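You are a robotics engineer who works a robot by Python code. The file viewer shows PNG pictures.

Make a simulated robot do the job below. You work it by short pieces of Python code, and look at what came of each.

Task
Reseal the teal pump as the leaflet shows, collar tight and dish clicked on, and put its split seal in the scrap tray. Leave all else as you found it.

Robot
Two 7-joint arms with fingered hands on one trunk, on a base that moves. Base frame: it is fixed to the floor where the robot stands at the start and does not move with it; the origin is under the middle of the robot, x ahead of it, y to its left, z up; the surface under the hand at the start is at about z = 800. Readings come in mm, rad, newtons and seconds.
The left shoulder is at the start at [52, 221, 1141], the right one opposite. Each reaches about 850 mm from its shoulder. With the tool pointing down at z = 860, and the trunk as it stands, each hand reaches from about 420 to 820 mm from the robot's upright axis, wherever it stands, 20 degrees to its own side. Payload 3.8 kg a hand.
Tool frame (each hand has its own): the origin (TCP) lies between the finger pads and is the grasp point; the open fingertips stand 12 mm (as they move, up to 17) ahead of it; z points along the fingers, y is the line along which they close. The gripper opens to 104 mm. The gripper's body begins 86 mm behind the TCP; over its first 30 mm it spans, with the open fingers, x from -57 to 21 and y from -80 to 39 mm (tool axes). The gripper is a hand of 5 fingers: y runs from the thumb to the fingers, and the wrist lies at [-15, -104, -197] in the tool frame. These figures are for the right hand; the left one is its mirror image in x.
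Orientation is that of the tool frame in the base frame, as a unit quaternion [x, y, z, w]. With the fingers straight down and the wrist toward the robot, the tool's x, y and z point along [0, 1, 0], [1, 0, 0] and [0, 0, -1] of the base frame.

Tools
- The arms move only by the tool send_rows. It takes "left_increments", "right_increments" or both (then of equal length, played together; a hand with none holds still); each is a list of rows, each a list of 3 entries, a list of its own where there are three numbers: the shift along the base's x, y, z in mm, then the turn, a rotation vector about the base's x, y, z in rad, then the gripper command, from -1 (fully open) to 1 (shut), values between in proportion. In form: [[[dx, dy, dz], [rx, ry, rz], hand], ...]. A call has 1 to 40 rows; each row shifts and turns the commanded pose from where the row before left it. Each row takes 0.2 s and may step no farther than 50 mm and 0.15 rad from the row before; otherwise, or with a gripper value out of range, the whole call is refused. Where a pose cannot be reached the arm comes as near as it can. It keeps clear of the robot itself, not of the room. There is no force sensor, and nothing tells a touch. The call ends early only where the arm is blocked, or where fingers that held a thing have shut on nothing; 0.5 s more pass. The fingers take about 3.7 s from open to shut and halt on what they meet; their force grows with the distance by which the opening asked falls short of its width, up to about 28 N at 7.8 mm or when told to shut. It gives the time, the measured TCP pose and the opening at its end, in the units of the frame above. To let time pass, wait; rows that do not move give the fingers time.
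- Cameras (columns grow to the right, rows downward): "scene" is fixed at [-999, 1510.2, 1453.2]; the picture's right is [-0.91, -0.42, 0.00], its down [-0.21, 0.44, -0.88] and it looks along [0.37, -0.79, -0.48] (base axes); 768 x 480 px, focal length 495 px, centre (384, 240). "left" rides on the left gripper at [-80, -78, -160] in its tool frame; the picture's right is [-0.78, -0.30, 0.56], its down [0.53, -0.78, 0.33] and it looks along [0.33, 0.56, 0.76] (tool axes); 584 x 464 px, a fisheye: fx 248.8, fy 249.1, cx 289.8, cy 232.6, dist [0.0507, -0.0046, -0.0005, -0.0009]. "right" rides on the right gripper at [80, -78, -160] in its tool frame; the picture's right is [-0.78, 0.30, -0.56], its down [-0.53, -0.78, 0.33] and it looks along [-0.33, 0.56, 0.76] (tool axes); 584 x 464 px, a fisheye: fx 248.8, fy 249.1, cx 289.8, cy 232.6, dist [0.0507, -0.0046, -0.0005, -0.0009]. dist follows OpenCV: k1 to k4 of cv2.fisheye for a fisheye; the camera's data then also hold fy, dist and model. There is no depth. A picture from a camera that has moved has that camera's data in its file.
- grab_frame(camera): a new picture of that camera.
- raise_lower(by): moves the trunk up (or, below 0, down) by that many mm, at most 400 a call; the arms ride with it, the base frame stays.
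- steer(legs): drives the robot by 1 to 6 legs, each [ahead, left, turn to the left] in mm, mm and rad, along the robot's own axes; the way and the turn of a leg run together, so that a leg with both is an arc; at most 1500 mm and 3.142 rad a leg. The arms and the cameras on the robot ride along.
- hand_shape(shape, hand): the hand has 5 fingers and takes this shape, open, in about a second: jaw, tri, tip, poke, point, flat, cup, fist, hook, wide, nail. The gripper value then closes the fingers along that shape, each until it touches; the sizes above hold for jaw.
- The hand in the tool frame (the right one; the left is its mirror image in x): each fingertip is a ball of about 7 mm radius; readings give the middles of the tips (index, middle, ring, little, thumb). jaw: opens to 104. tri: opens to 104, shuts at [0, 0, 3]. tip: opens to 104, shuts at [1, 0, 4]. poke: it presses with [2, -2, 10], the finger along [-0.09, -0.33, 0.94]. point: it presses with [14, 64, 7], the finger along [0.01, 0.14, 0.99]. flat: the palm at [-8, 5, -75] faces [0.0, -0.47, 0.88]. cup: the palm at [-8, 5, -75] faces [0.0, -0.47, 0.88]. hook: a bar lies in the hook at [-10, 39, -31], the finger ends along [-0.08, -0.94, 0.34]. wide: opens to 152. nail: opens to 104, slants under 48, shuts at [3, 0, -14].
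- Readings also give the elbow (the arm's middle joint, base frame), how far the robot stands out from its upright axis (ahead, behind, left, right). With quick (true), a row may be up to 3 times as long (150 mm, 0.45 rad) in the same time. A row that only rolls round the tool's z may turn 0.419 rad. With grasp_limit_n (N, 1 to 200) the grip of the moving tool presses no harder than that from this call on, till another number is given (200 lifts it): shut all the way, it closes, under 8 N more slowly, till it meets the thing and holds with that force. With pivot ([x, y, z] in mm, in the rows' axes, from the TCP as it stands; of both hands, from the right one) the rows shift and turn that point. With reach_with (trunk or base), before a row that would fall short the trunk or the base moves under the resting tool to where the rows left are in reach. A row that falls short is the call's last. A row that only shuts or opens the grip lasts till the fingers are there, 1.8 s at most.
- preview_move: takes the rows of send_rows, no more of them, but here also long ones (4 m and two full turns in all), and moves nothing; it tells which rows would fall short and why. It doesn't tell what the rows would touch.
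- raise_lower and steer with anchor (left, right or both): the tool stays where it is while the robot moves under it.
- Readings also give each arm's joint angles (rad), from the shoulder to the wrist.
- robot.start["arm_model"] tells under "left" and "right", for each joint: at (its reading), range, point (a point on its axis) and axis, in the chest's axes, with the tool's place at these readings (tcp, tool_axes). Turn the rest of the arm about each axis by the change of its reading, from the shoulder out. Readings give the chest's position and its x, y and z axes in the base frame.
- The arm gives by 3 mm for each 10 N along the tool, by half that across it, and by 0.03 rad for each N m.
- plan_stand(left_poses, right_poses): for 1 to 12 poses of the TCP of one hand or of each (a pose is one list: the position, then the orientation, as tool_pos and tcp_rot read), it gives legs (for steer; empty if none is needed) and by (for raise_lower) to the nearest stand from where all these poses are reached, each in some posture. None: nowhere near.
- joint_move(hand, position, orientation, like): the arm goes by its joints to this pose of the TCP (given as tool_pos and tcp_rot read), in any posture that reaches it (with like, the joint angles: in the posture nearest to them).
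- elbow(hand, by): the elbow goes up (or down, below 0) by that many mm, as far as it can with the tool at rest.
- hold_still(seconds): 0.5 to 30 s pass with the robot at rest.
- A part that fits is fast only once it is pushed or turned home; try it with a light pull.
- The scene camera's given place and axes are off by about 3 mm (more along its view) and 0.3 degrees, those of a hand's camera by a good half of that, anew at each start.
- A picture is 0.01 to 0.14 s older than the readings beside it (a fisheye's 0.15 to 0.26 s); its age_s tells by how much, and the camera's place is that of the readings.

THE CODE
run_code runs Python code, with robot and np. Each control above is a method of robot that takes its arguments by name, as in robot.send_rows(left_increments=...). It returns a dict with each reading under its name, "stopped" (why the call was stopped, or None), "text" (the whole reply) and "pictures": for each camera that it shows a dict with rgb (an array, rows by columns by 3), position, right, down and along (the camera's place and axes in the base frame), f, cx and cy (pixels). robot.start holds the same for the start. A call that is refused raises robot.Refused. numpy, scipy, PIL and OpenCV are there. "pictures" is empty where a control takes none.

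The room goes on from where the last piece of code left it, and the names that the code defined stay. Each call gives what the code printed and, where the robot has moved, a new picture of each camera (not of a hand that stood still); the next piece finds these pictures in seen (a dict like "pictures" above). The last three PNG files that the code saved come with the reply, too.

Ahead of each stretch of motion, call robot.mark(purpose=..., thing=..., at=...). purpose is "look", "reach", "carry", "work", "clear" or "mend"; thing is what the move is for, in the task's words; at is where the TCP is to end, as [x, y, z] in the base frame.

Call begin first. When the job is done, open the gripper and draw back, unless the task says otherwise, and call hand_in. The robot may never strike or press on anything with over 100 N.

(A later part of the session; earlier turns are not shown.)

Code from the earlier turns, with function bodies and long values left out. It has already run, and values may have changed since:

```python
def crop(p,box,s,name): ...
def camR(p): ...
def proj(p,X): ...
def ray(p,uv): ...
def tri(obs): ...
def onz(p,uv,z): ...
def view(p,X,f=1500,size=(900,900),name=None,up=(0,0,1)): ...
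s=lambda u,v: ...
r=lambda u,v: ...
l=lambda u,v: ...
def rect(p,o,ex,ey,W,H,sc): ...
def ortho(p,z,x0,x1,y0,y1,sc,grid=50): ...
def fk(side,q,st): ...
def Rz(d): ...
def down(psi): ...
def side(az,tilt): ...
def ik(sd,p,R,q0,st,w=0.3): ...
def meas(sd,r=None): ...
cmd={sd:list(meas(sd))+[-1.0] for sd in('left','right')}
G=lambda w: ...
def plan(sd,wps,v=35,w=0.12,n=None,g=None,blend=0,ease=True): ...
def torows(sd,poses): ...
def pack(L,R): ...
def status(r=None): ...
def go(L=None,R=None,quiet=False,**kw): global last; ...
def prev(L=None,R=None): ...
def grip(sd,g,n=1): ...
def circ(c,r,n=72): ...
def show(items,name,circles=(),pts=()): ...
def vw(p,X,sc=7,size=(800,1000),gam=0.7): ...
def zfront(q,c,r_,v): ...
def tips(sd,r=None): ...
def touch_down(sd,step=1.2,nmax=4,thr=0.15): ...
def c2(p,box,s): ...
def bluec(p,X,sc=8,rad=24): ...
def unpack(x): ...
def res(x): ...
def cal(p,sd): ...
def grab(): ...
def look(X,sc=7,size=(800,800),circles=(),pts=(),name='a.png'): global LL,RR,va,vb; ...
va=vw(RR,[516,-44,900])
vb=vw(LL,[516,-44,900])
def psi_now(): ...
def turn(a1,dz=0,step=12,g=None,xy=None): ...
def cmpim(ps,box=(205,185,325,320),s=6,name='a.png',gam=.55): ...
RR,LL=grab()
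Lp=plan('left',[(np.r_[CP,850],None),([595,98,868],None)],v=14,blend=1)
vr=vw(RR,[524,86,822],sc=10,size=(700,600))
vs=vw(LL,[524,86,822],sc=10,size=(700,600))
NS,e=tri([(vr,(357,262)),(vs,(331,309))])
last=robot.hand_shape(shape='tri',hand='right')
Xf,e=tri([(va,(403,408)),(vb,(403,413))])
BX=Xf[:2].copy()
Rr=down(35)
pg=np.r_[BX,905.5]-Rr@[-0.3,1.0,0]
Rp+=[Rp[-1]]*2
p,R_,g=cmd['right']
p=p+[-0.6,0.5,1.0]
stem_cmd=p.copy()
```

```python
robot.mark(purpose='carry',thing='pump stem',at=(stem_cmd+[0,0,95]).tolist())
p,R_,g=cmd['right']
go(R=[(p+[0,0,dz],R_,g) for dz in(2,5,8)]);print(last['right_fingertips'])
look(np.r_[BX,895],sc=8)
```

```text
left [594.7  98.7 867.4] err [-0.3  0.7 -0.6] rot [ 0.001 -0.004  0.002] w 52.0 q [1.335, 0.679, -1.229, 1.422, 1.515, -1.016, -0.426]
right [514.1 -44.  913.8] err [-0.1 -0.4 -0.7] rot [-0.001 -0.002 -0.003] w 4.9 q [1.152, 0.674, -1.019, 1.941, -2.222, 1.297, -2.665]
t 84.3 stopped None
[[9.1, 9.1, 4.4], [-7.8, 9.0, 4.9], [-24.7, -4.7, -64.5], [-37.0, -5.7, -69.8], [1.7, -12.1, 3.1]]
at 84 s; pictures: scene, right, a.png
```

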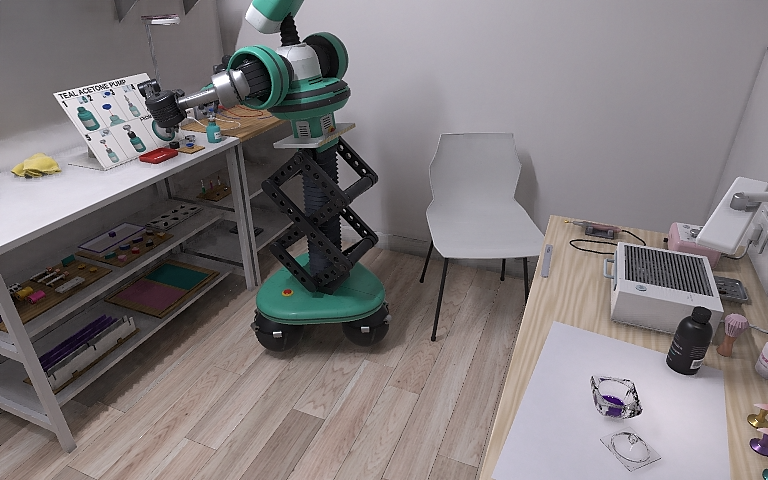

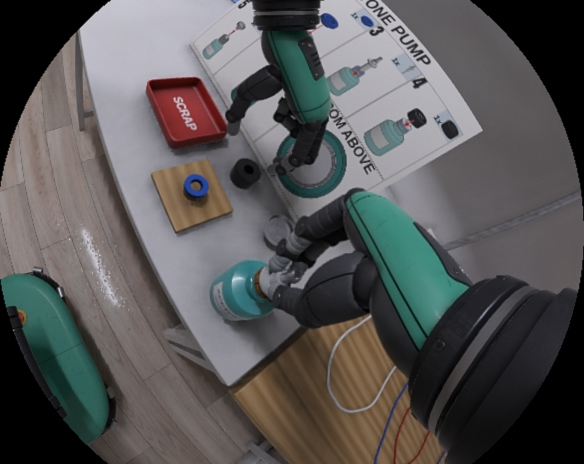

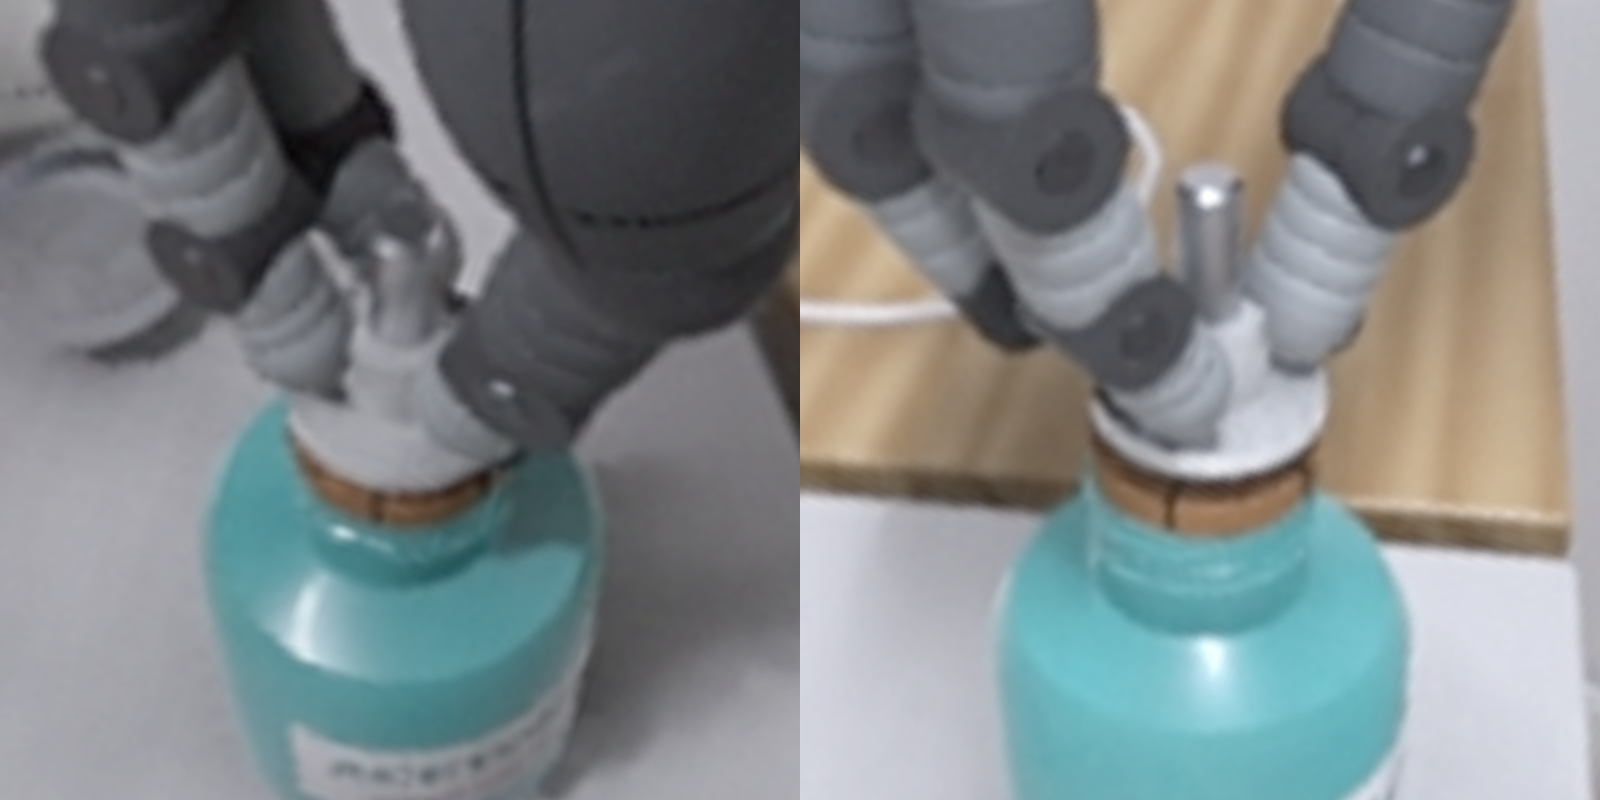

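```python
go(R=plan('right',[(stem_cmd+[0.7,0,14],None),(stem_cmd+[0.7,0,96],None)],v=9));print(last['right_fingertips'])
look(np.r_[BX,915],sc=7,size=(800,1000))
```

```text
left [594.7  98.7 867.3] err [-0.3  0.7 -0.7] rot [ 0.001 -0.004  0.002] w 52.0 q [1.335, 0.679, -1.229, 1.422, 1.515, -1.016, -0.426]
right [ 515.2  -44.8 1002.4] err [ 0.3 -1.2 -0.1] rot [-0.001 -0.002 -0.003] w 4.8 q [1.309, 0.625, -0.929, 1.922, -2.084, 1.468, -2.669]
t 87.0 stopped None
[[9.1, 9.1, 4.4], [-9.0, 8.4, 3.9], [-24.7, -4.7, -64.5], [-37.0, -5.7, -69.8], [1.7, -12.1, 3.1]]
at 87 s; pictures: scene, right, a.png
```

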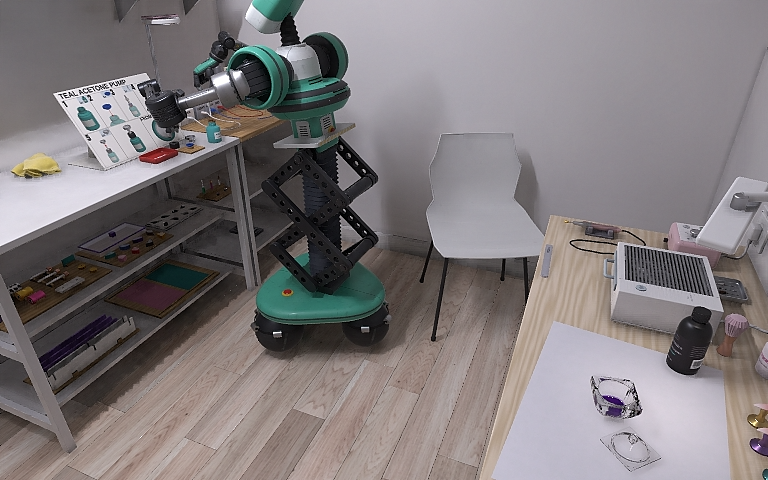

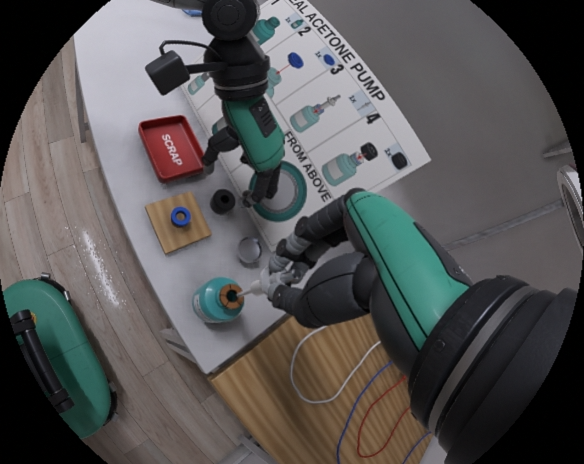

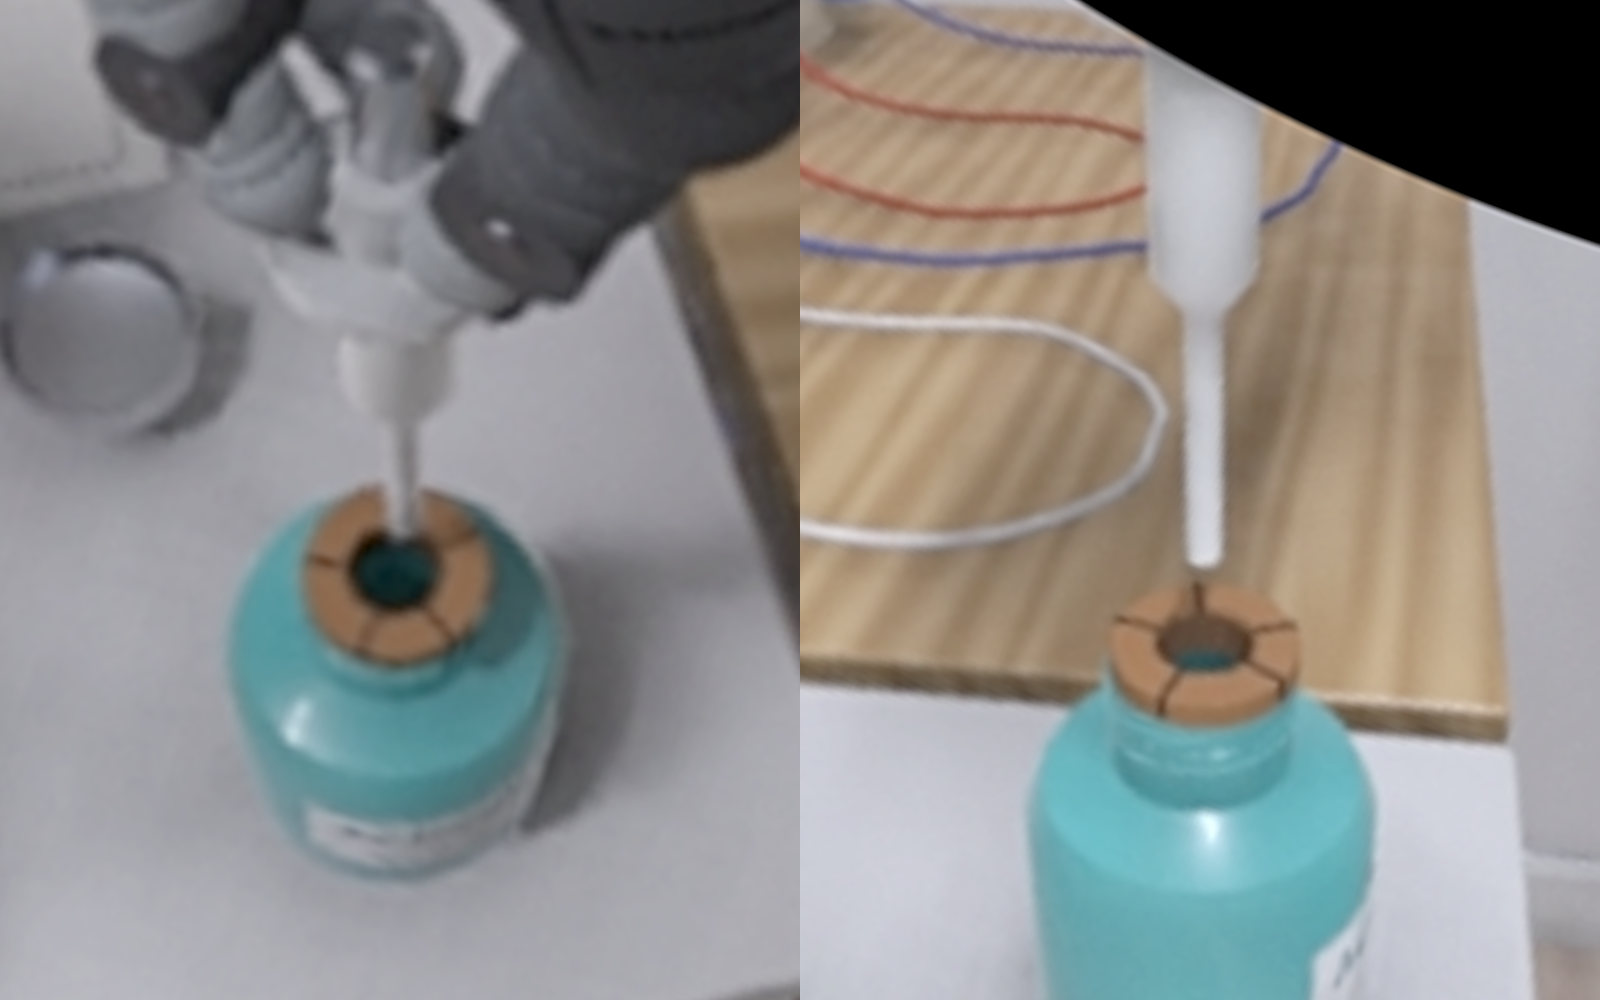

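```python
Rout,Lout=RR,LL
print('tip',tri([(va,(401,530)),(vb,(405,558))]));OS,e=tri([(va,(397,565)),(vb,(405,642))]);print('old seal',OS,e)
stem_out=cmd['right'][0].copy()
robot.mark(purpose='reach',thing='split seal',at=[*OS[:2],893])
Rp=plan('right',[([520,-100,1008],None),([528,-225,945],None)],v=30,blend=1)
Lp=plan('left',[([575,65,918],None),(np.r_[OS[:2],922],None),(np.r_[OS[:2],905],None)],v=24,blend=1,g=G(44))
go(grip('left',G(52),2)+Lp,Rp);print(last['left_fingertips'])
look(np.r_[BX,895],sc=8,pts=tips('left')[[0,1,4]],circles=[(OS,14.3)])
```

```text
tip (array([515.2, -43.8, 905. ]), array([ 0.1,  1.3, -1.2, -0.7]))
old seal [515.5 -43.3 889.9] [ 0.1  4.2 -3.6 -2. ]
left [514.2 -44.  905.5] err [-1.3 -0.7  0.5] rot [ 0.002 -0.001  0.002] w 43.5 q [1.436, 0.51, -1.339, 1.695, 1.267, -1.045, 0.11]
right [ 527.6 -224.1  945.3] err [-0.4  0.9  0.3] rot [-0.006 -0.003 -0.009] w 4.9 q [2.032, 1.201, -1.916, 1.925, -1.571, 0.845, -3.009]
t 90.9 stopped None
[[-8.8, 27.6, 3.7], [8.5, 29.1, 4.5], [25.6, -7.5, -56.2], [35.9, -7.5, -61.7], [0.3, -29.0, 2.8]]
at 91 s; pictures: scene, right, left, a.png
```

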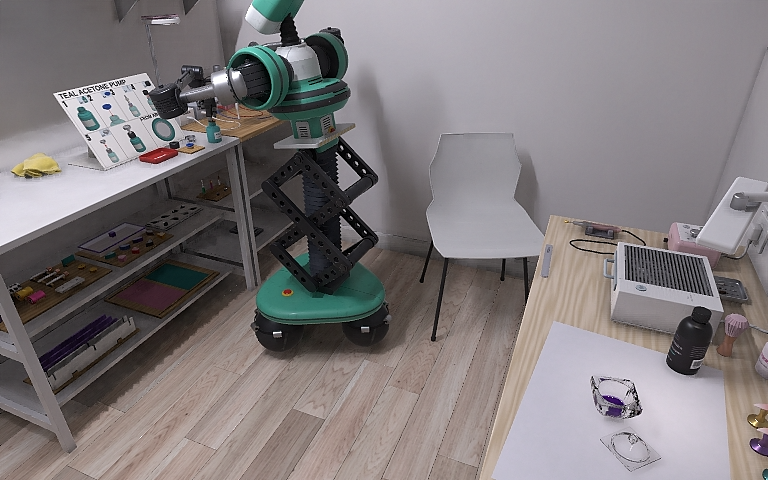

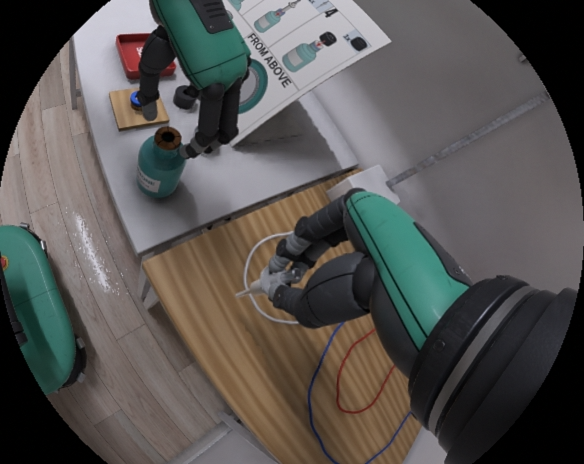

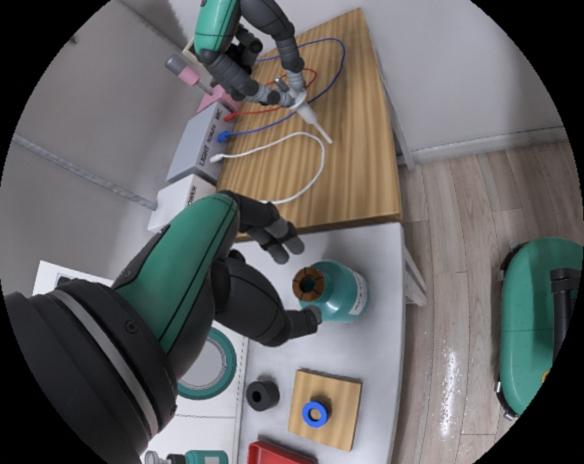

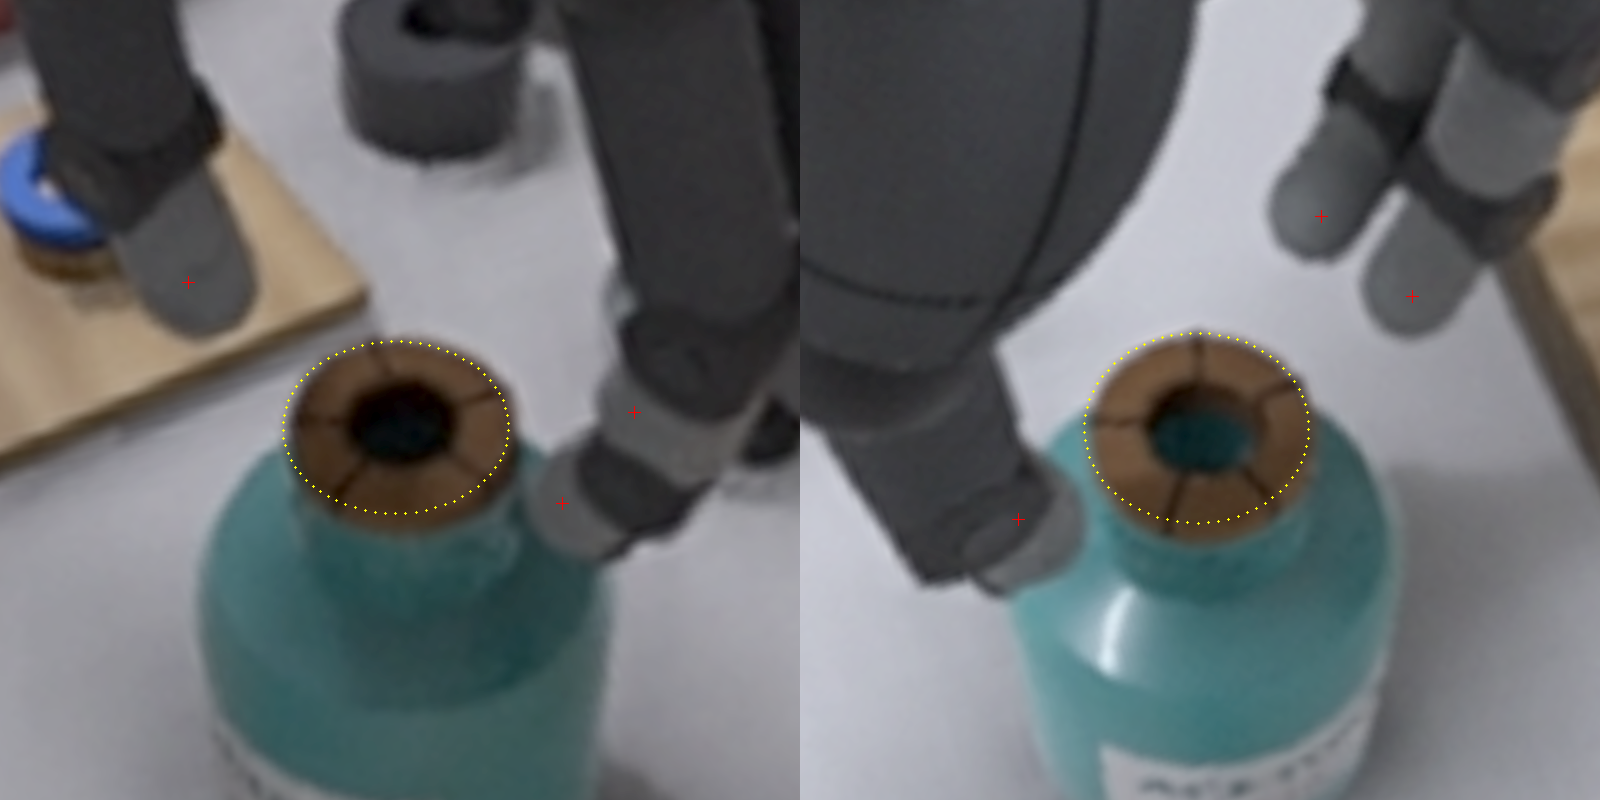

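```python
OS,e=tri([(va,(402,423)),(vb,(405,426))]);print('old seal',OS,e)
go(plan('left',[(np.r_[OS[:2]+[0.6,-0.2],893.3],None)],v=5,g=G(37)));print(last['left_fingertips'],tips('left')[[0,1,4]].round(1))
look(np.r_[BX,890],sc=9,pts=tips('left')[[0,1,4]],circles=[(OS,14.3)])
```

```text
old seal [515.4 -44.1 890.4] [-3.1  3.7 -1.7 -4.5]
left [515.7 -44.2 892.6] err [-0.3  0.1 -0.7] rot [ 0.002 -0.001  0.002] w 37.0 q [1.417, 0.508, -1.347, 1.682, 1.251, -1.026, 0.101]
right [ 527.6 -224.1  945.4] err [-0.4  0.9  0.4] rot [-0.006 -0.003 -0.009] w 6.6 q [2.033, 1.201, -1.916, 1.925, -1.571, 0.845, -3.009]
t 92.2 stopped None
[[-7.6, 25.4, 4.3], [8.7, 25.3, 3.6], [24.8, -7.3, -55.8], [35.8, -7.6, -61.4], [0.1, -26.9, 2.6]] [[521.9 -70.  888.2]
 [535.9 -61.7 889. ]
 [502.3 -20.9 890. ]]
at 92 s; pictures: scene, left, a.png
```

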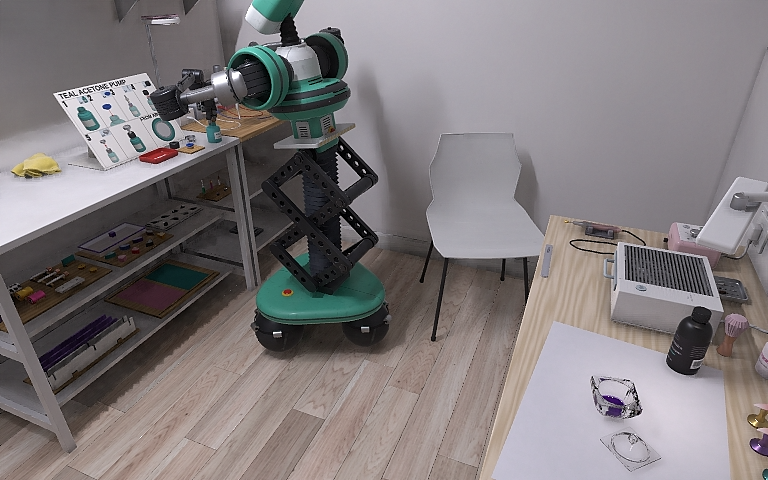

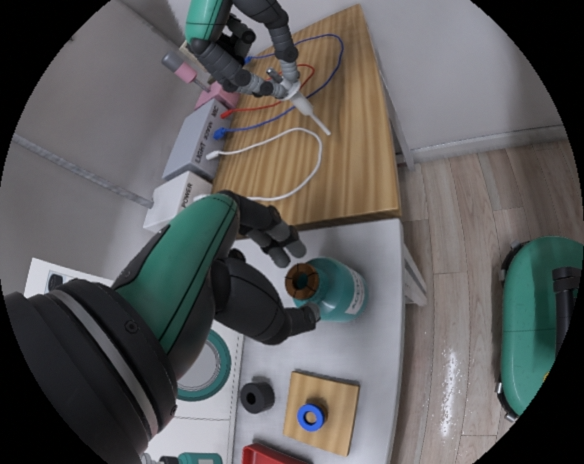

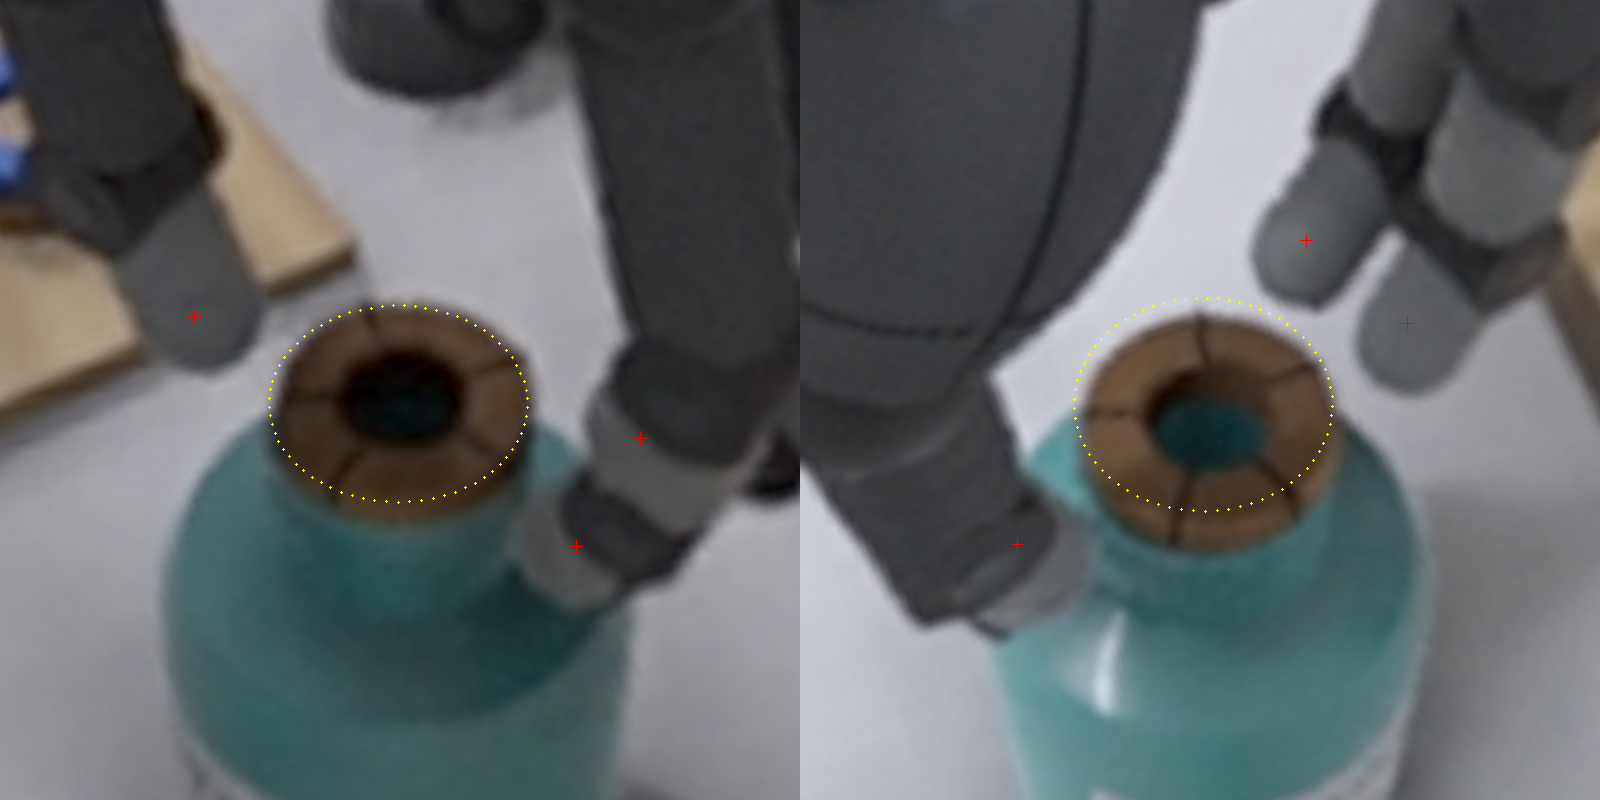

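```python
go(grip('left',1.0,2),grasp_limit_n=5);print(last['left_fingertips'])
seal_cmd=cmd['left'][0].copy();seal_meas=meas('left')
look(np.r_[BX,890],sc=9,name='a.png');Rs0,Ls0=RR,LL
robot.mark(purpose='carry',thing='split seal',at=[562,213,818])
p,R_,g=cmd['left']
go([(p+[0,0,dz],R_,g) for dz in(2,4.5,7)]);print(last['left_fingertips'])
look(np.r_[BX,890],sc=9,name='b.png');Rs1,Ls1=RR,LL
```

```text
left [515.5 -44.3 893. ] err [-0.5  0.  -0.3] rot [ 0.001 -0.004  0.002] w 20.8 q [1.417, 0.508, -1.347, 1.684, 1.251, -1.026, 0.103]
right [ 527.5 -224.2  945.4] err [-0.5  0.8  0.4] rot [-0.006 -0.003 -0.009] w 5.2 q [2.033, 1.201, -1.916, 1.925, -1.571, 0.845, -3.009]
t 93.9 stopped None
[[-8.4, 18.5, 3.9], [8.8, 16.4, 3.4], [24.6, -7.4, -60.1], [35.6, -7.6, -65.9], [0.5, -20.8, 3.2]]
left [515.5 -43.7 899.5] err [-0.5  0.6 -0.8] rot [ 0.002 -0.001  0.002] w 21.9 q [1.426, 0.51, -1.339, 1.691, 1.258, -1.038, 0.106]
right [ 527.6 -224.1  945.4] err [-0.4  0.9  0.4] rot [-0.006 -0.003 -0.009] w 5.2 q [2.033, 1.201, -1.916, 1.925, -1.571, 0.845, -3.009]
t 95.0 stopped None
[[-9.3, 17.2, 4.4], [8.8, 16.4, 3.4], [25.1, -5.4, -63.1], [37.2, -7.5, -68.0], [1.2, -20.1, 3.8]]
at 95 s; pictures: scene, left, a.png, b.png
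```

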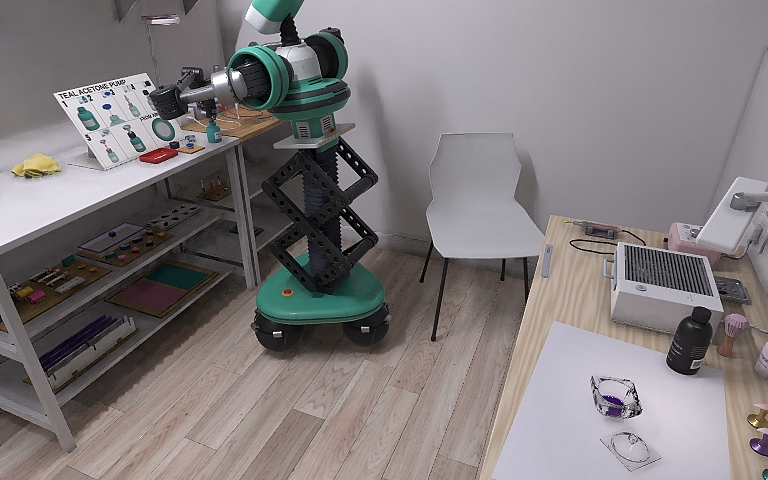

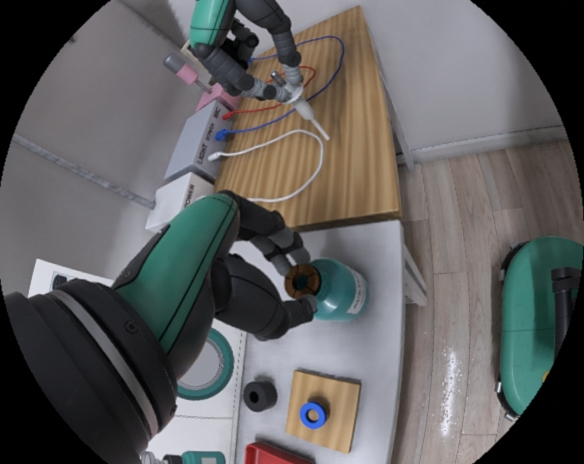

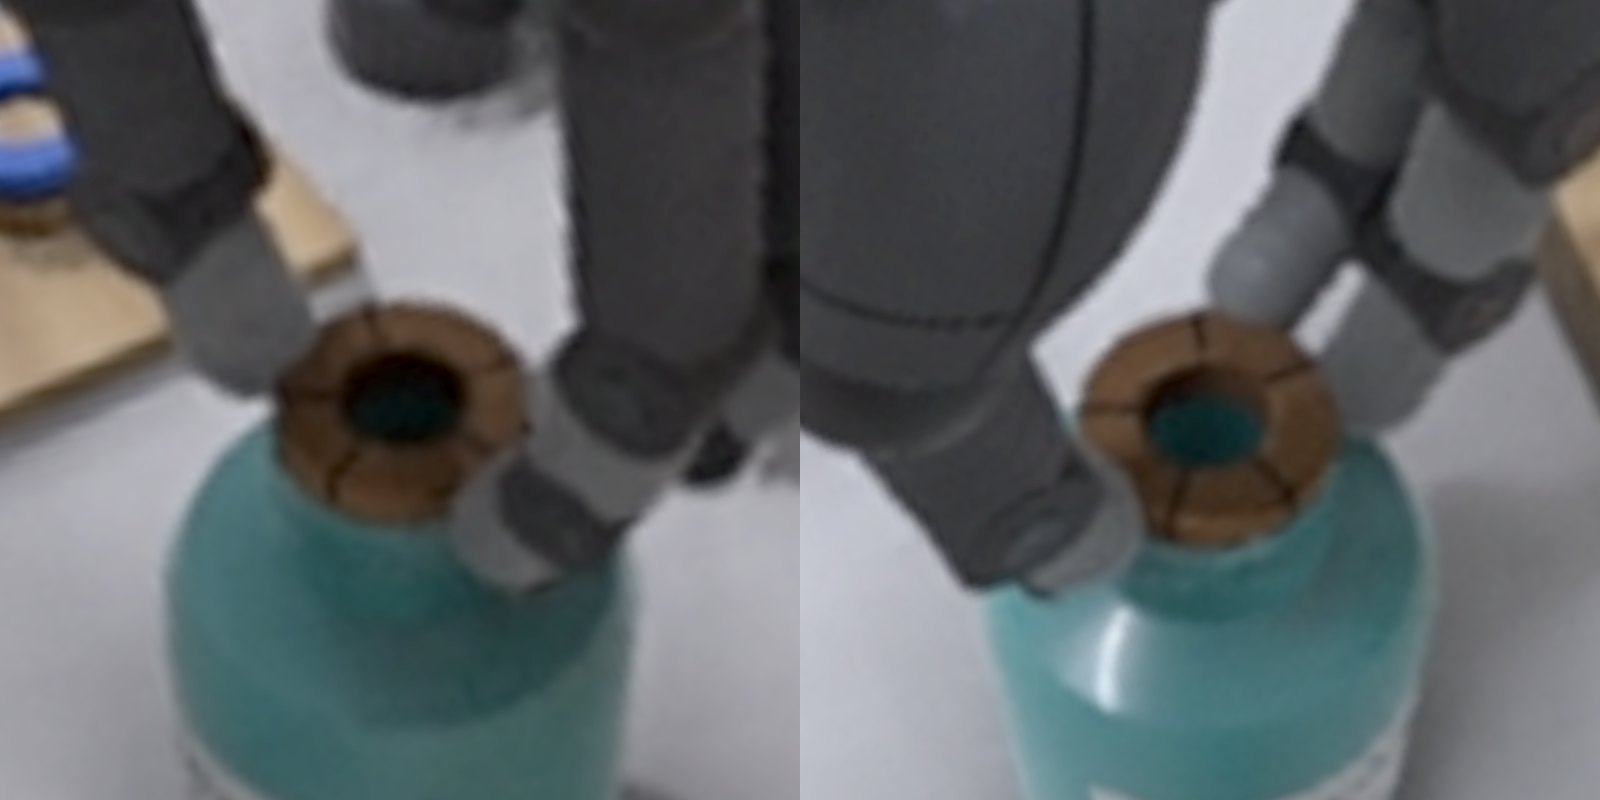

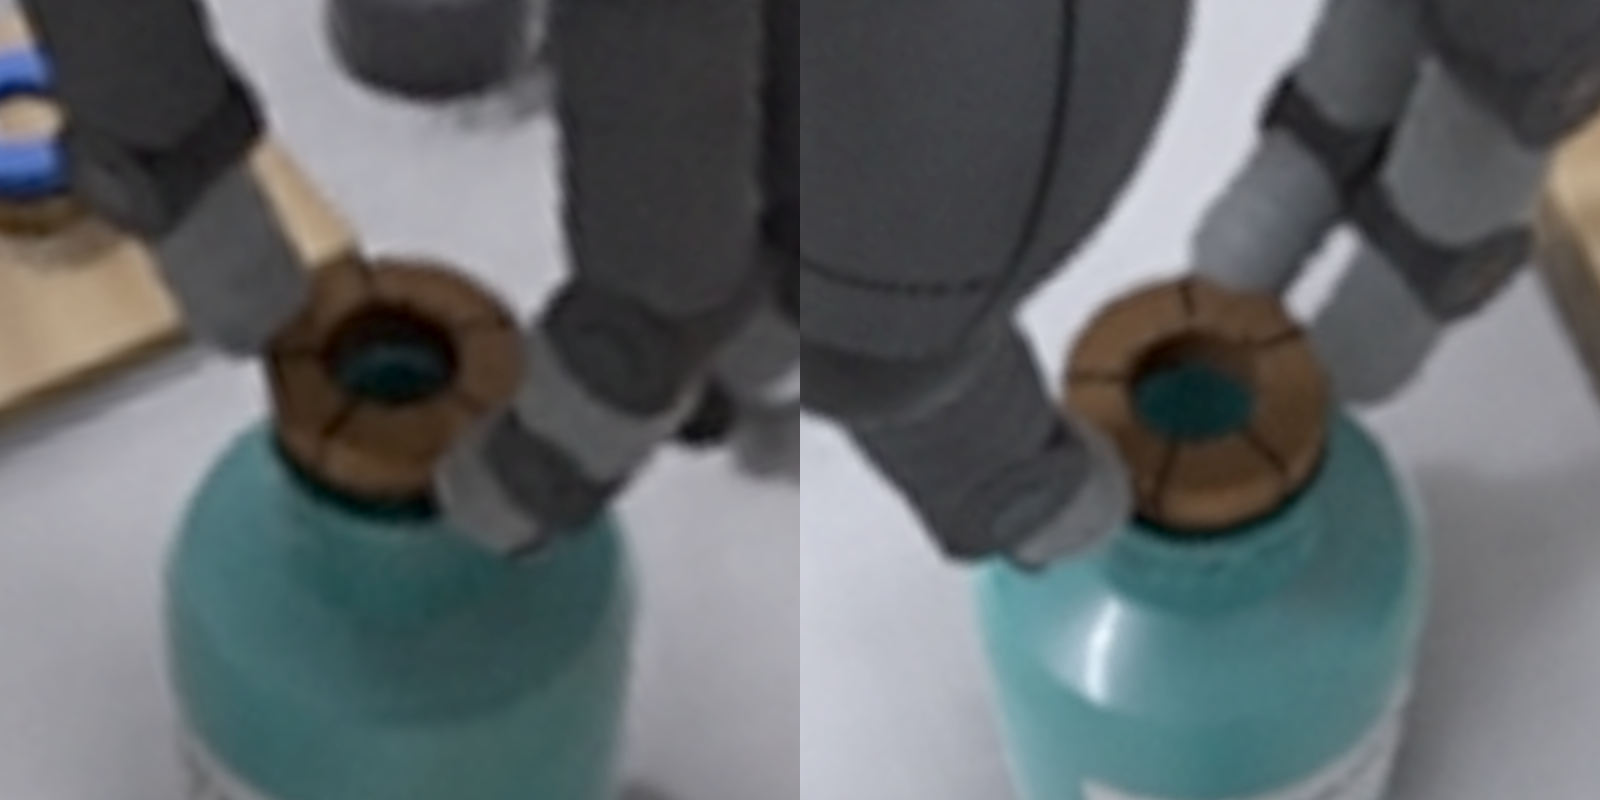

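```python
p=cmd['left'][0]
Lp=plan('left',[(np.r_[p[:2],928],None),([556,190,890],None),([562,214,860],None),([562,214,817],None)],v=28,blend=1)
go(Lp);print(last['left_fingertips'])
look([562,214,810],sc=5,name='a.png')
va=vw(RR,np.r_[BX,885],sc=9,size=(800,800));show([va],'b.png');Rneck=RR
```

```text
left [563.3 213.8 817. ] err [ 1.3 -0.2  0. ] rot [ 0.001 -0.004  0.002] w 22.9 q [1.206, 0.955, -1.225, 1.496, 1.686, -0.932, -0.693]
right [ 527.5 -224.   945.5] err [-0.5  1.   0.5] rot [-0.006 -0.003 -0.009] w 4.8 q [1.988, 1.203, -1.871, 1.923, -1.585, 0.853, -3.009]
t 98.6 stopped None
[[-9.3, 17.2, 4.4], [8.8, 16.4, 3.4], [25.0, -5.6, -64.0], [37.5, -5.7, -68.0], [0.3, -20.3, 2.8]]
at 99 s; pictures: scene, left, a.png, b.png
```

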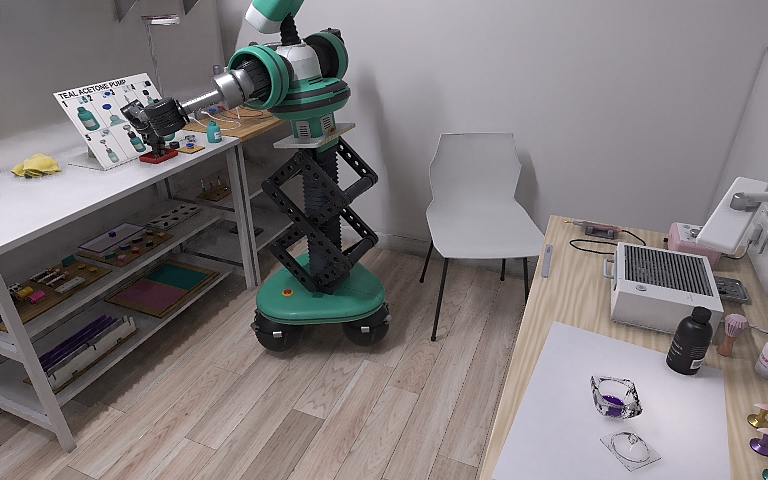

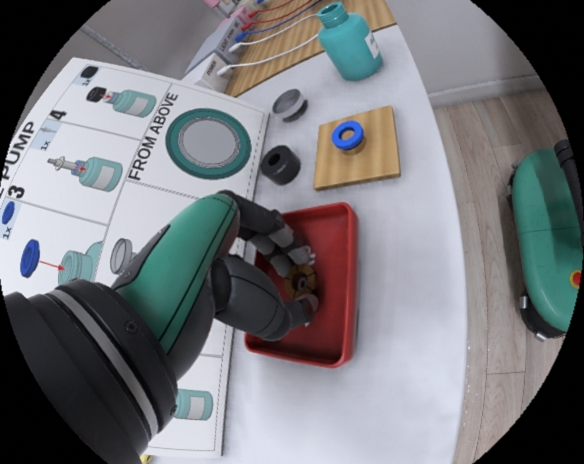

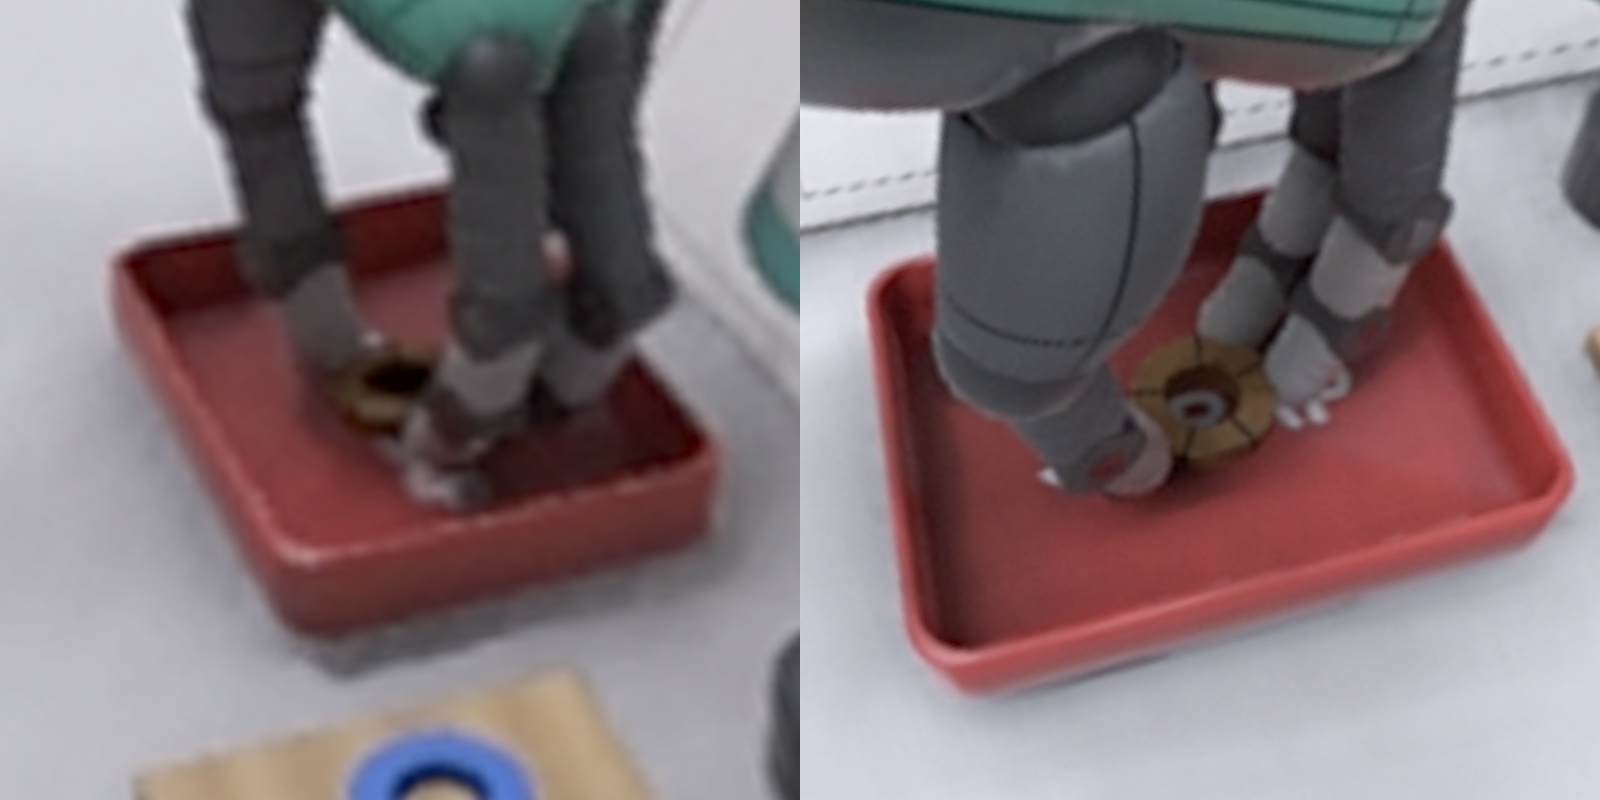

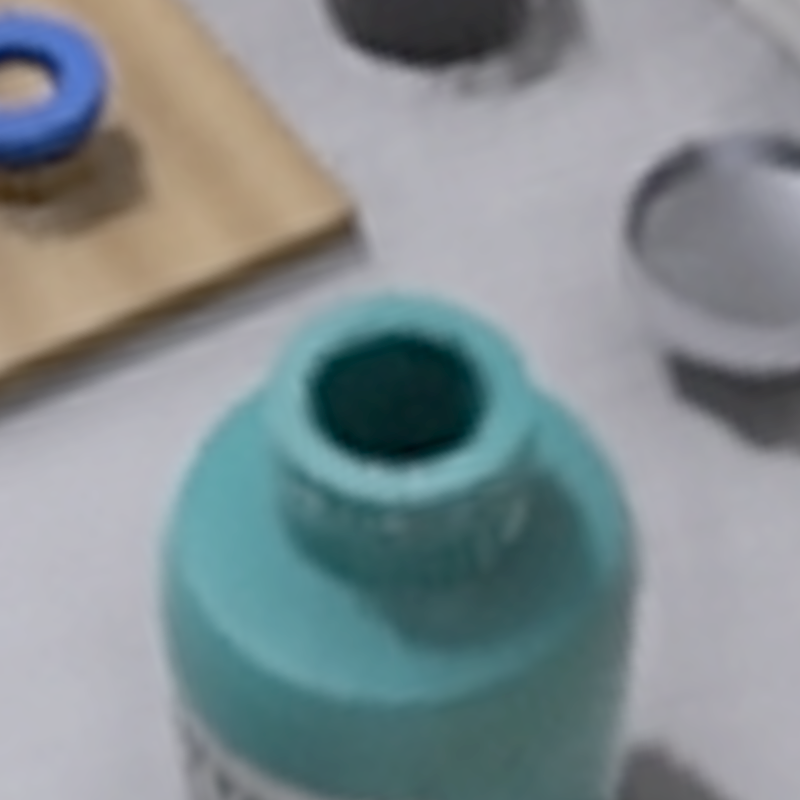

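```python
robot.mark(purpose='clear',thing='split seal',at=[560,210,855])
go(grip('left',G(42)),quiet=True)
NS=np.array([524.7,87.3,824.3])
robot.mark(purpose='reach',thing='new blue seal',at=[*NS[:2],826.5])
go(plan('left',[([562,214,858],None),(np.r_[NS[:2],862],None),(np.r_[NS[:2],838],None)],v=24,blend=1))
look(NS,sc=8,pts=tips('left')[[0,1,4]],circles=[(NS,14.3)])
```

```text
left [524.1  87.3 836.8] err [-0.6  0.  -1.2] rot [ 0.002 -0.001  0.002] w 41.7 q [1.264, 0.829, -1.304, 1.735, 1.393, -0.911, -0.223]
right [ 527.6 -224.   945.4] err [-0.4  1.   0.4] rot [-0.006 -0.003 -0.009] w 4.8 q [1.988, 1.203, -1.871, 1.923, -1.585, 0.853, -3.009]
t 102.9 stopped None
at 103 s; pictures: scene, left, a.png
```

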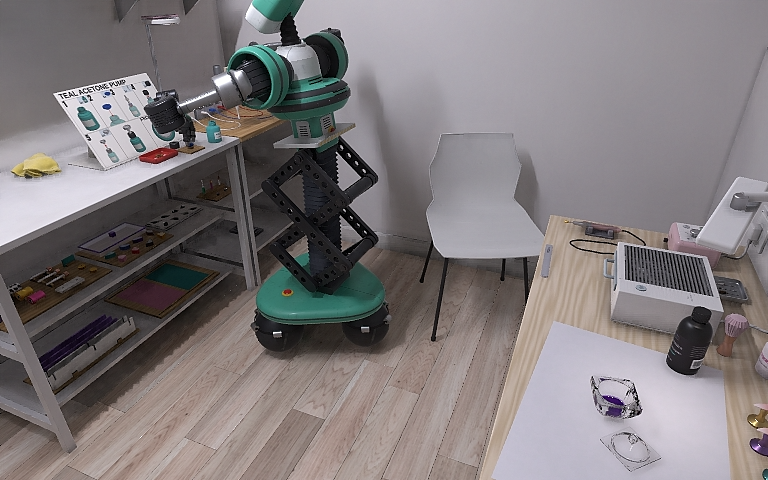

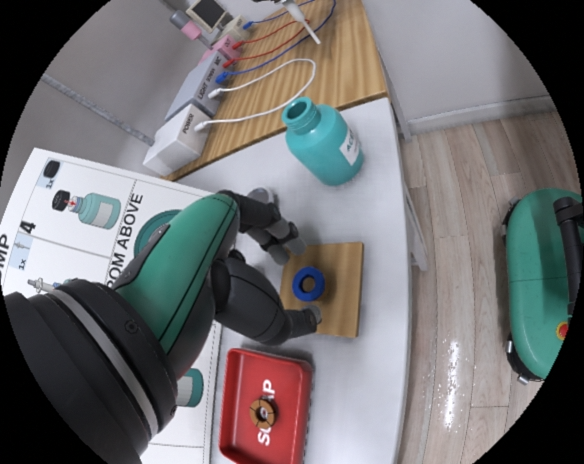

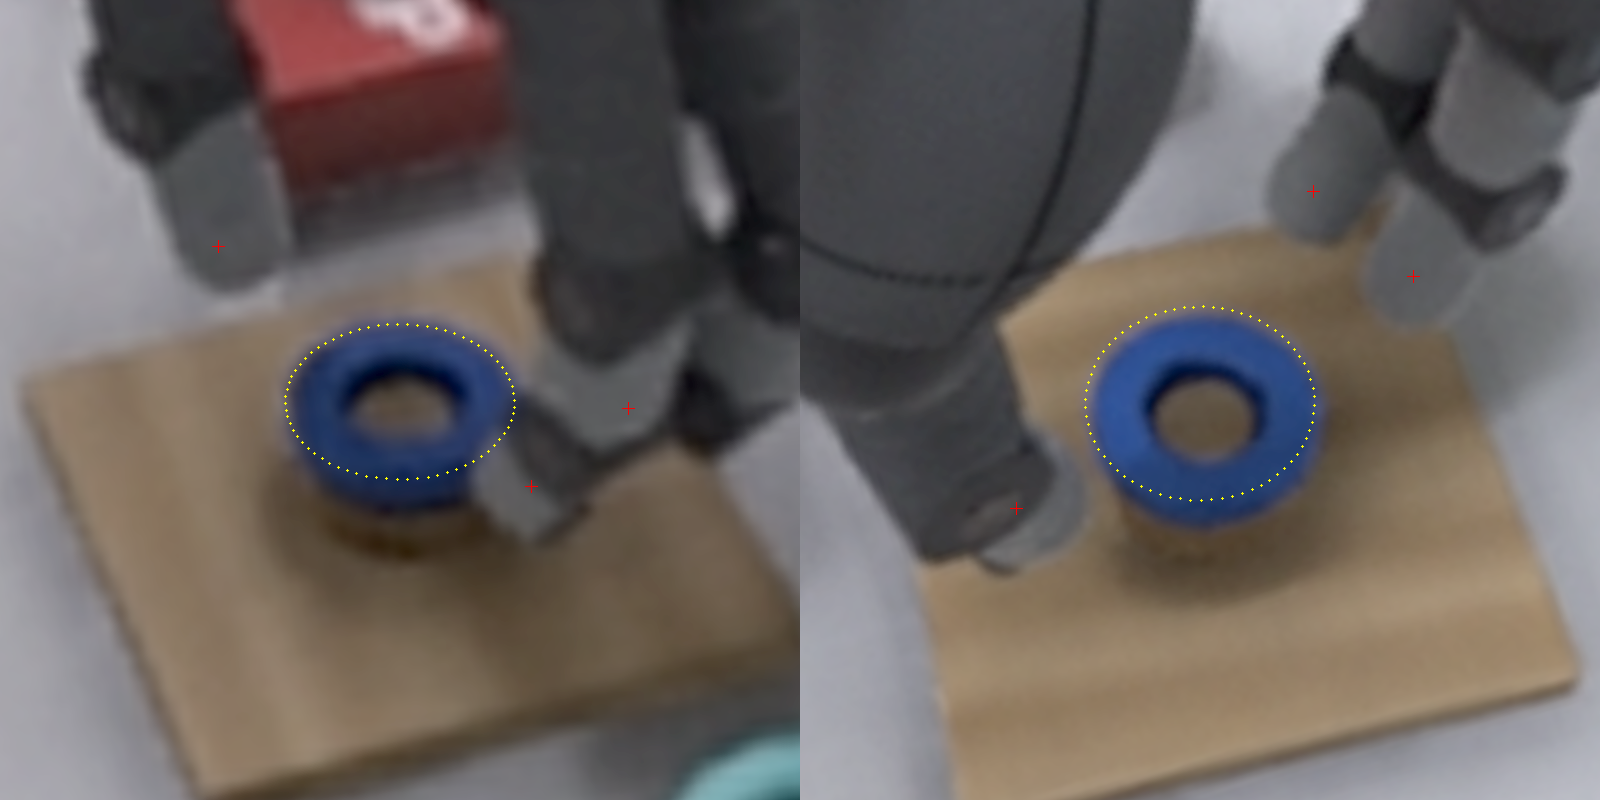

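```python
NS,e=tri([(va,(400,398)),(vb,(406,411))]);print(NS,e)
Lneck=LL
Lp=plan('left',[(np.r_[NS[:2]+[0.3,0],NS[2]+3.4],None)],v=5,g=G(36))
go(Lp,quiet=True);status()
go(grip('left',1.0,2),grasp_limit_n=5);print(last['left_fingertips'])
look(NS,sc=9,pts=tips('left')[[0,1,4]],circles=[(NS,14.3)])
```

```text
[523.9  87.  824.3] [-5.1  4.7 -2.5 -6.4]
left [524.   88.  827.6] err [-0.2  1.  -0.1] rot [ 0.002 -0.001  0.002] w 36.0 q [1.246, 0.827, -1.309, 1.726, 1.384, -0.892, -0.232]
right [ 527.6 -224.   945.4] err [-0.4  1.   0.4] rot [-0.006 -0.003 -0.009] w 4.8 q [1.988, 1.204, -1.871, 1.923, -1.585, 0.853, -3.009]
t 104.0 stopped None
left [524.1  88.  827.9] err [-0.1  1.   0.2] rot [ 0.002 -0.001  0.002] w 21.1 q [1.246, 0.827, -1.309, 1.726, 1.384, -0.894, -0.232]
right [ 527.5 -224.1  945.4] err [-0.5  0.9  0.4] rot [-0.006 -0.003 -0.009] w 4.8 q [1.988, 1.203, -1.871, 1.923, -1.585, 0.853, -3.009]
t 105.7 stopped None
[[-10.8, 17.4, 4.3], [9.0, 17.8, 3.4], [24.4, -7.1, -61.6], [36.3, -6.7, -66.5], [0.1, -19.4, 3.1]]
at 106 s; pictures: scene, left, a.png
```

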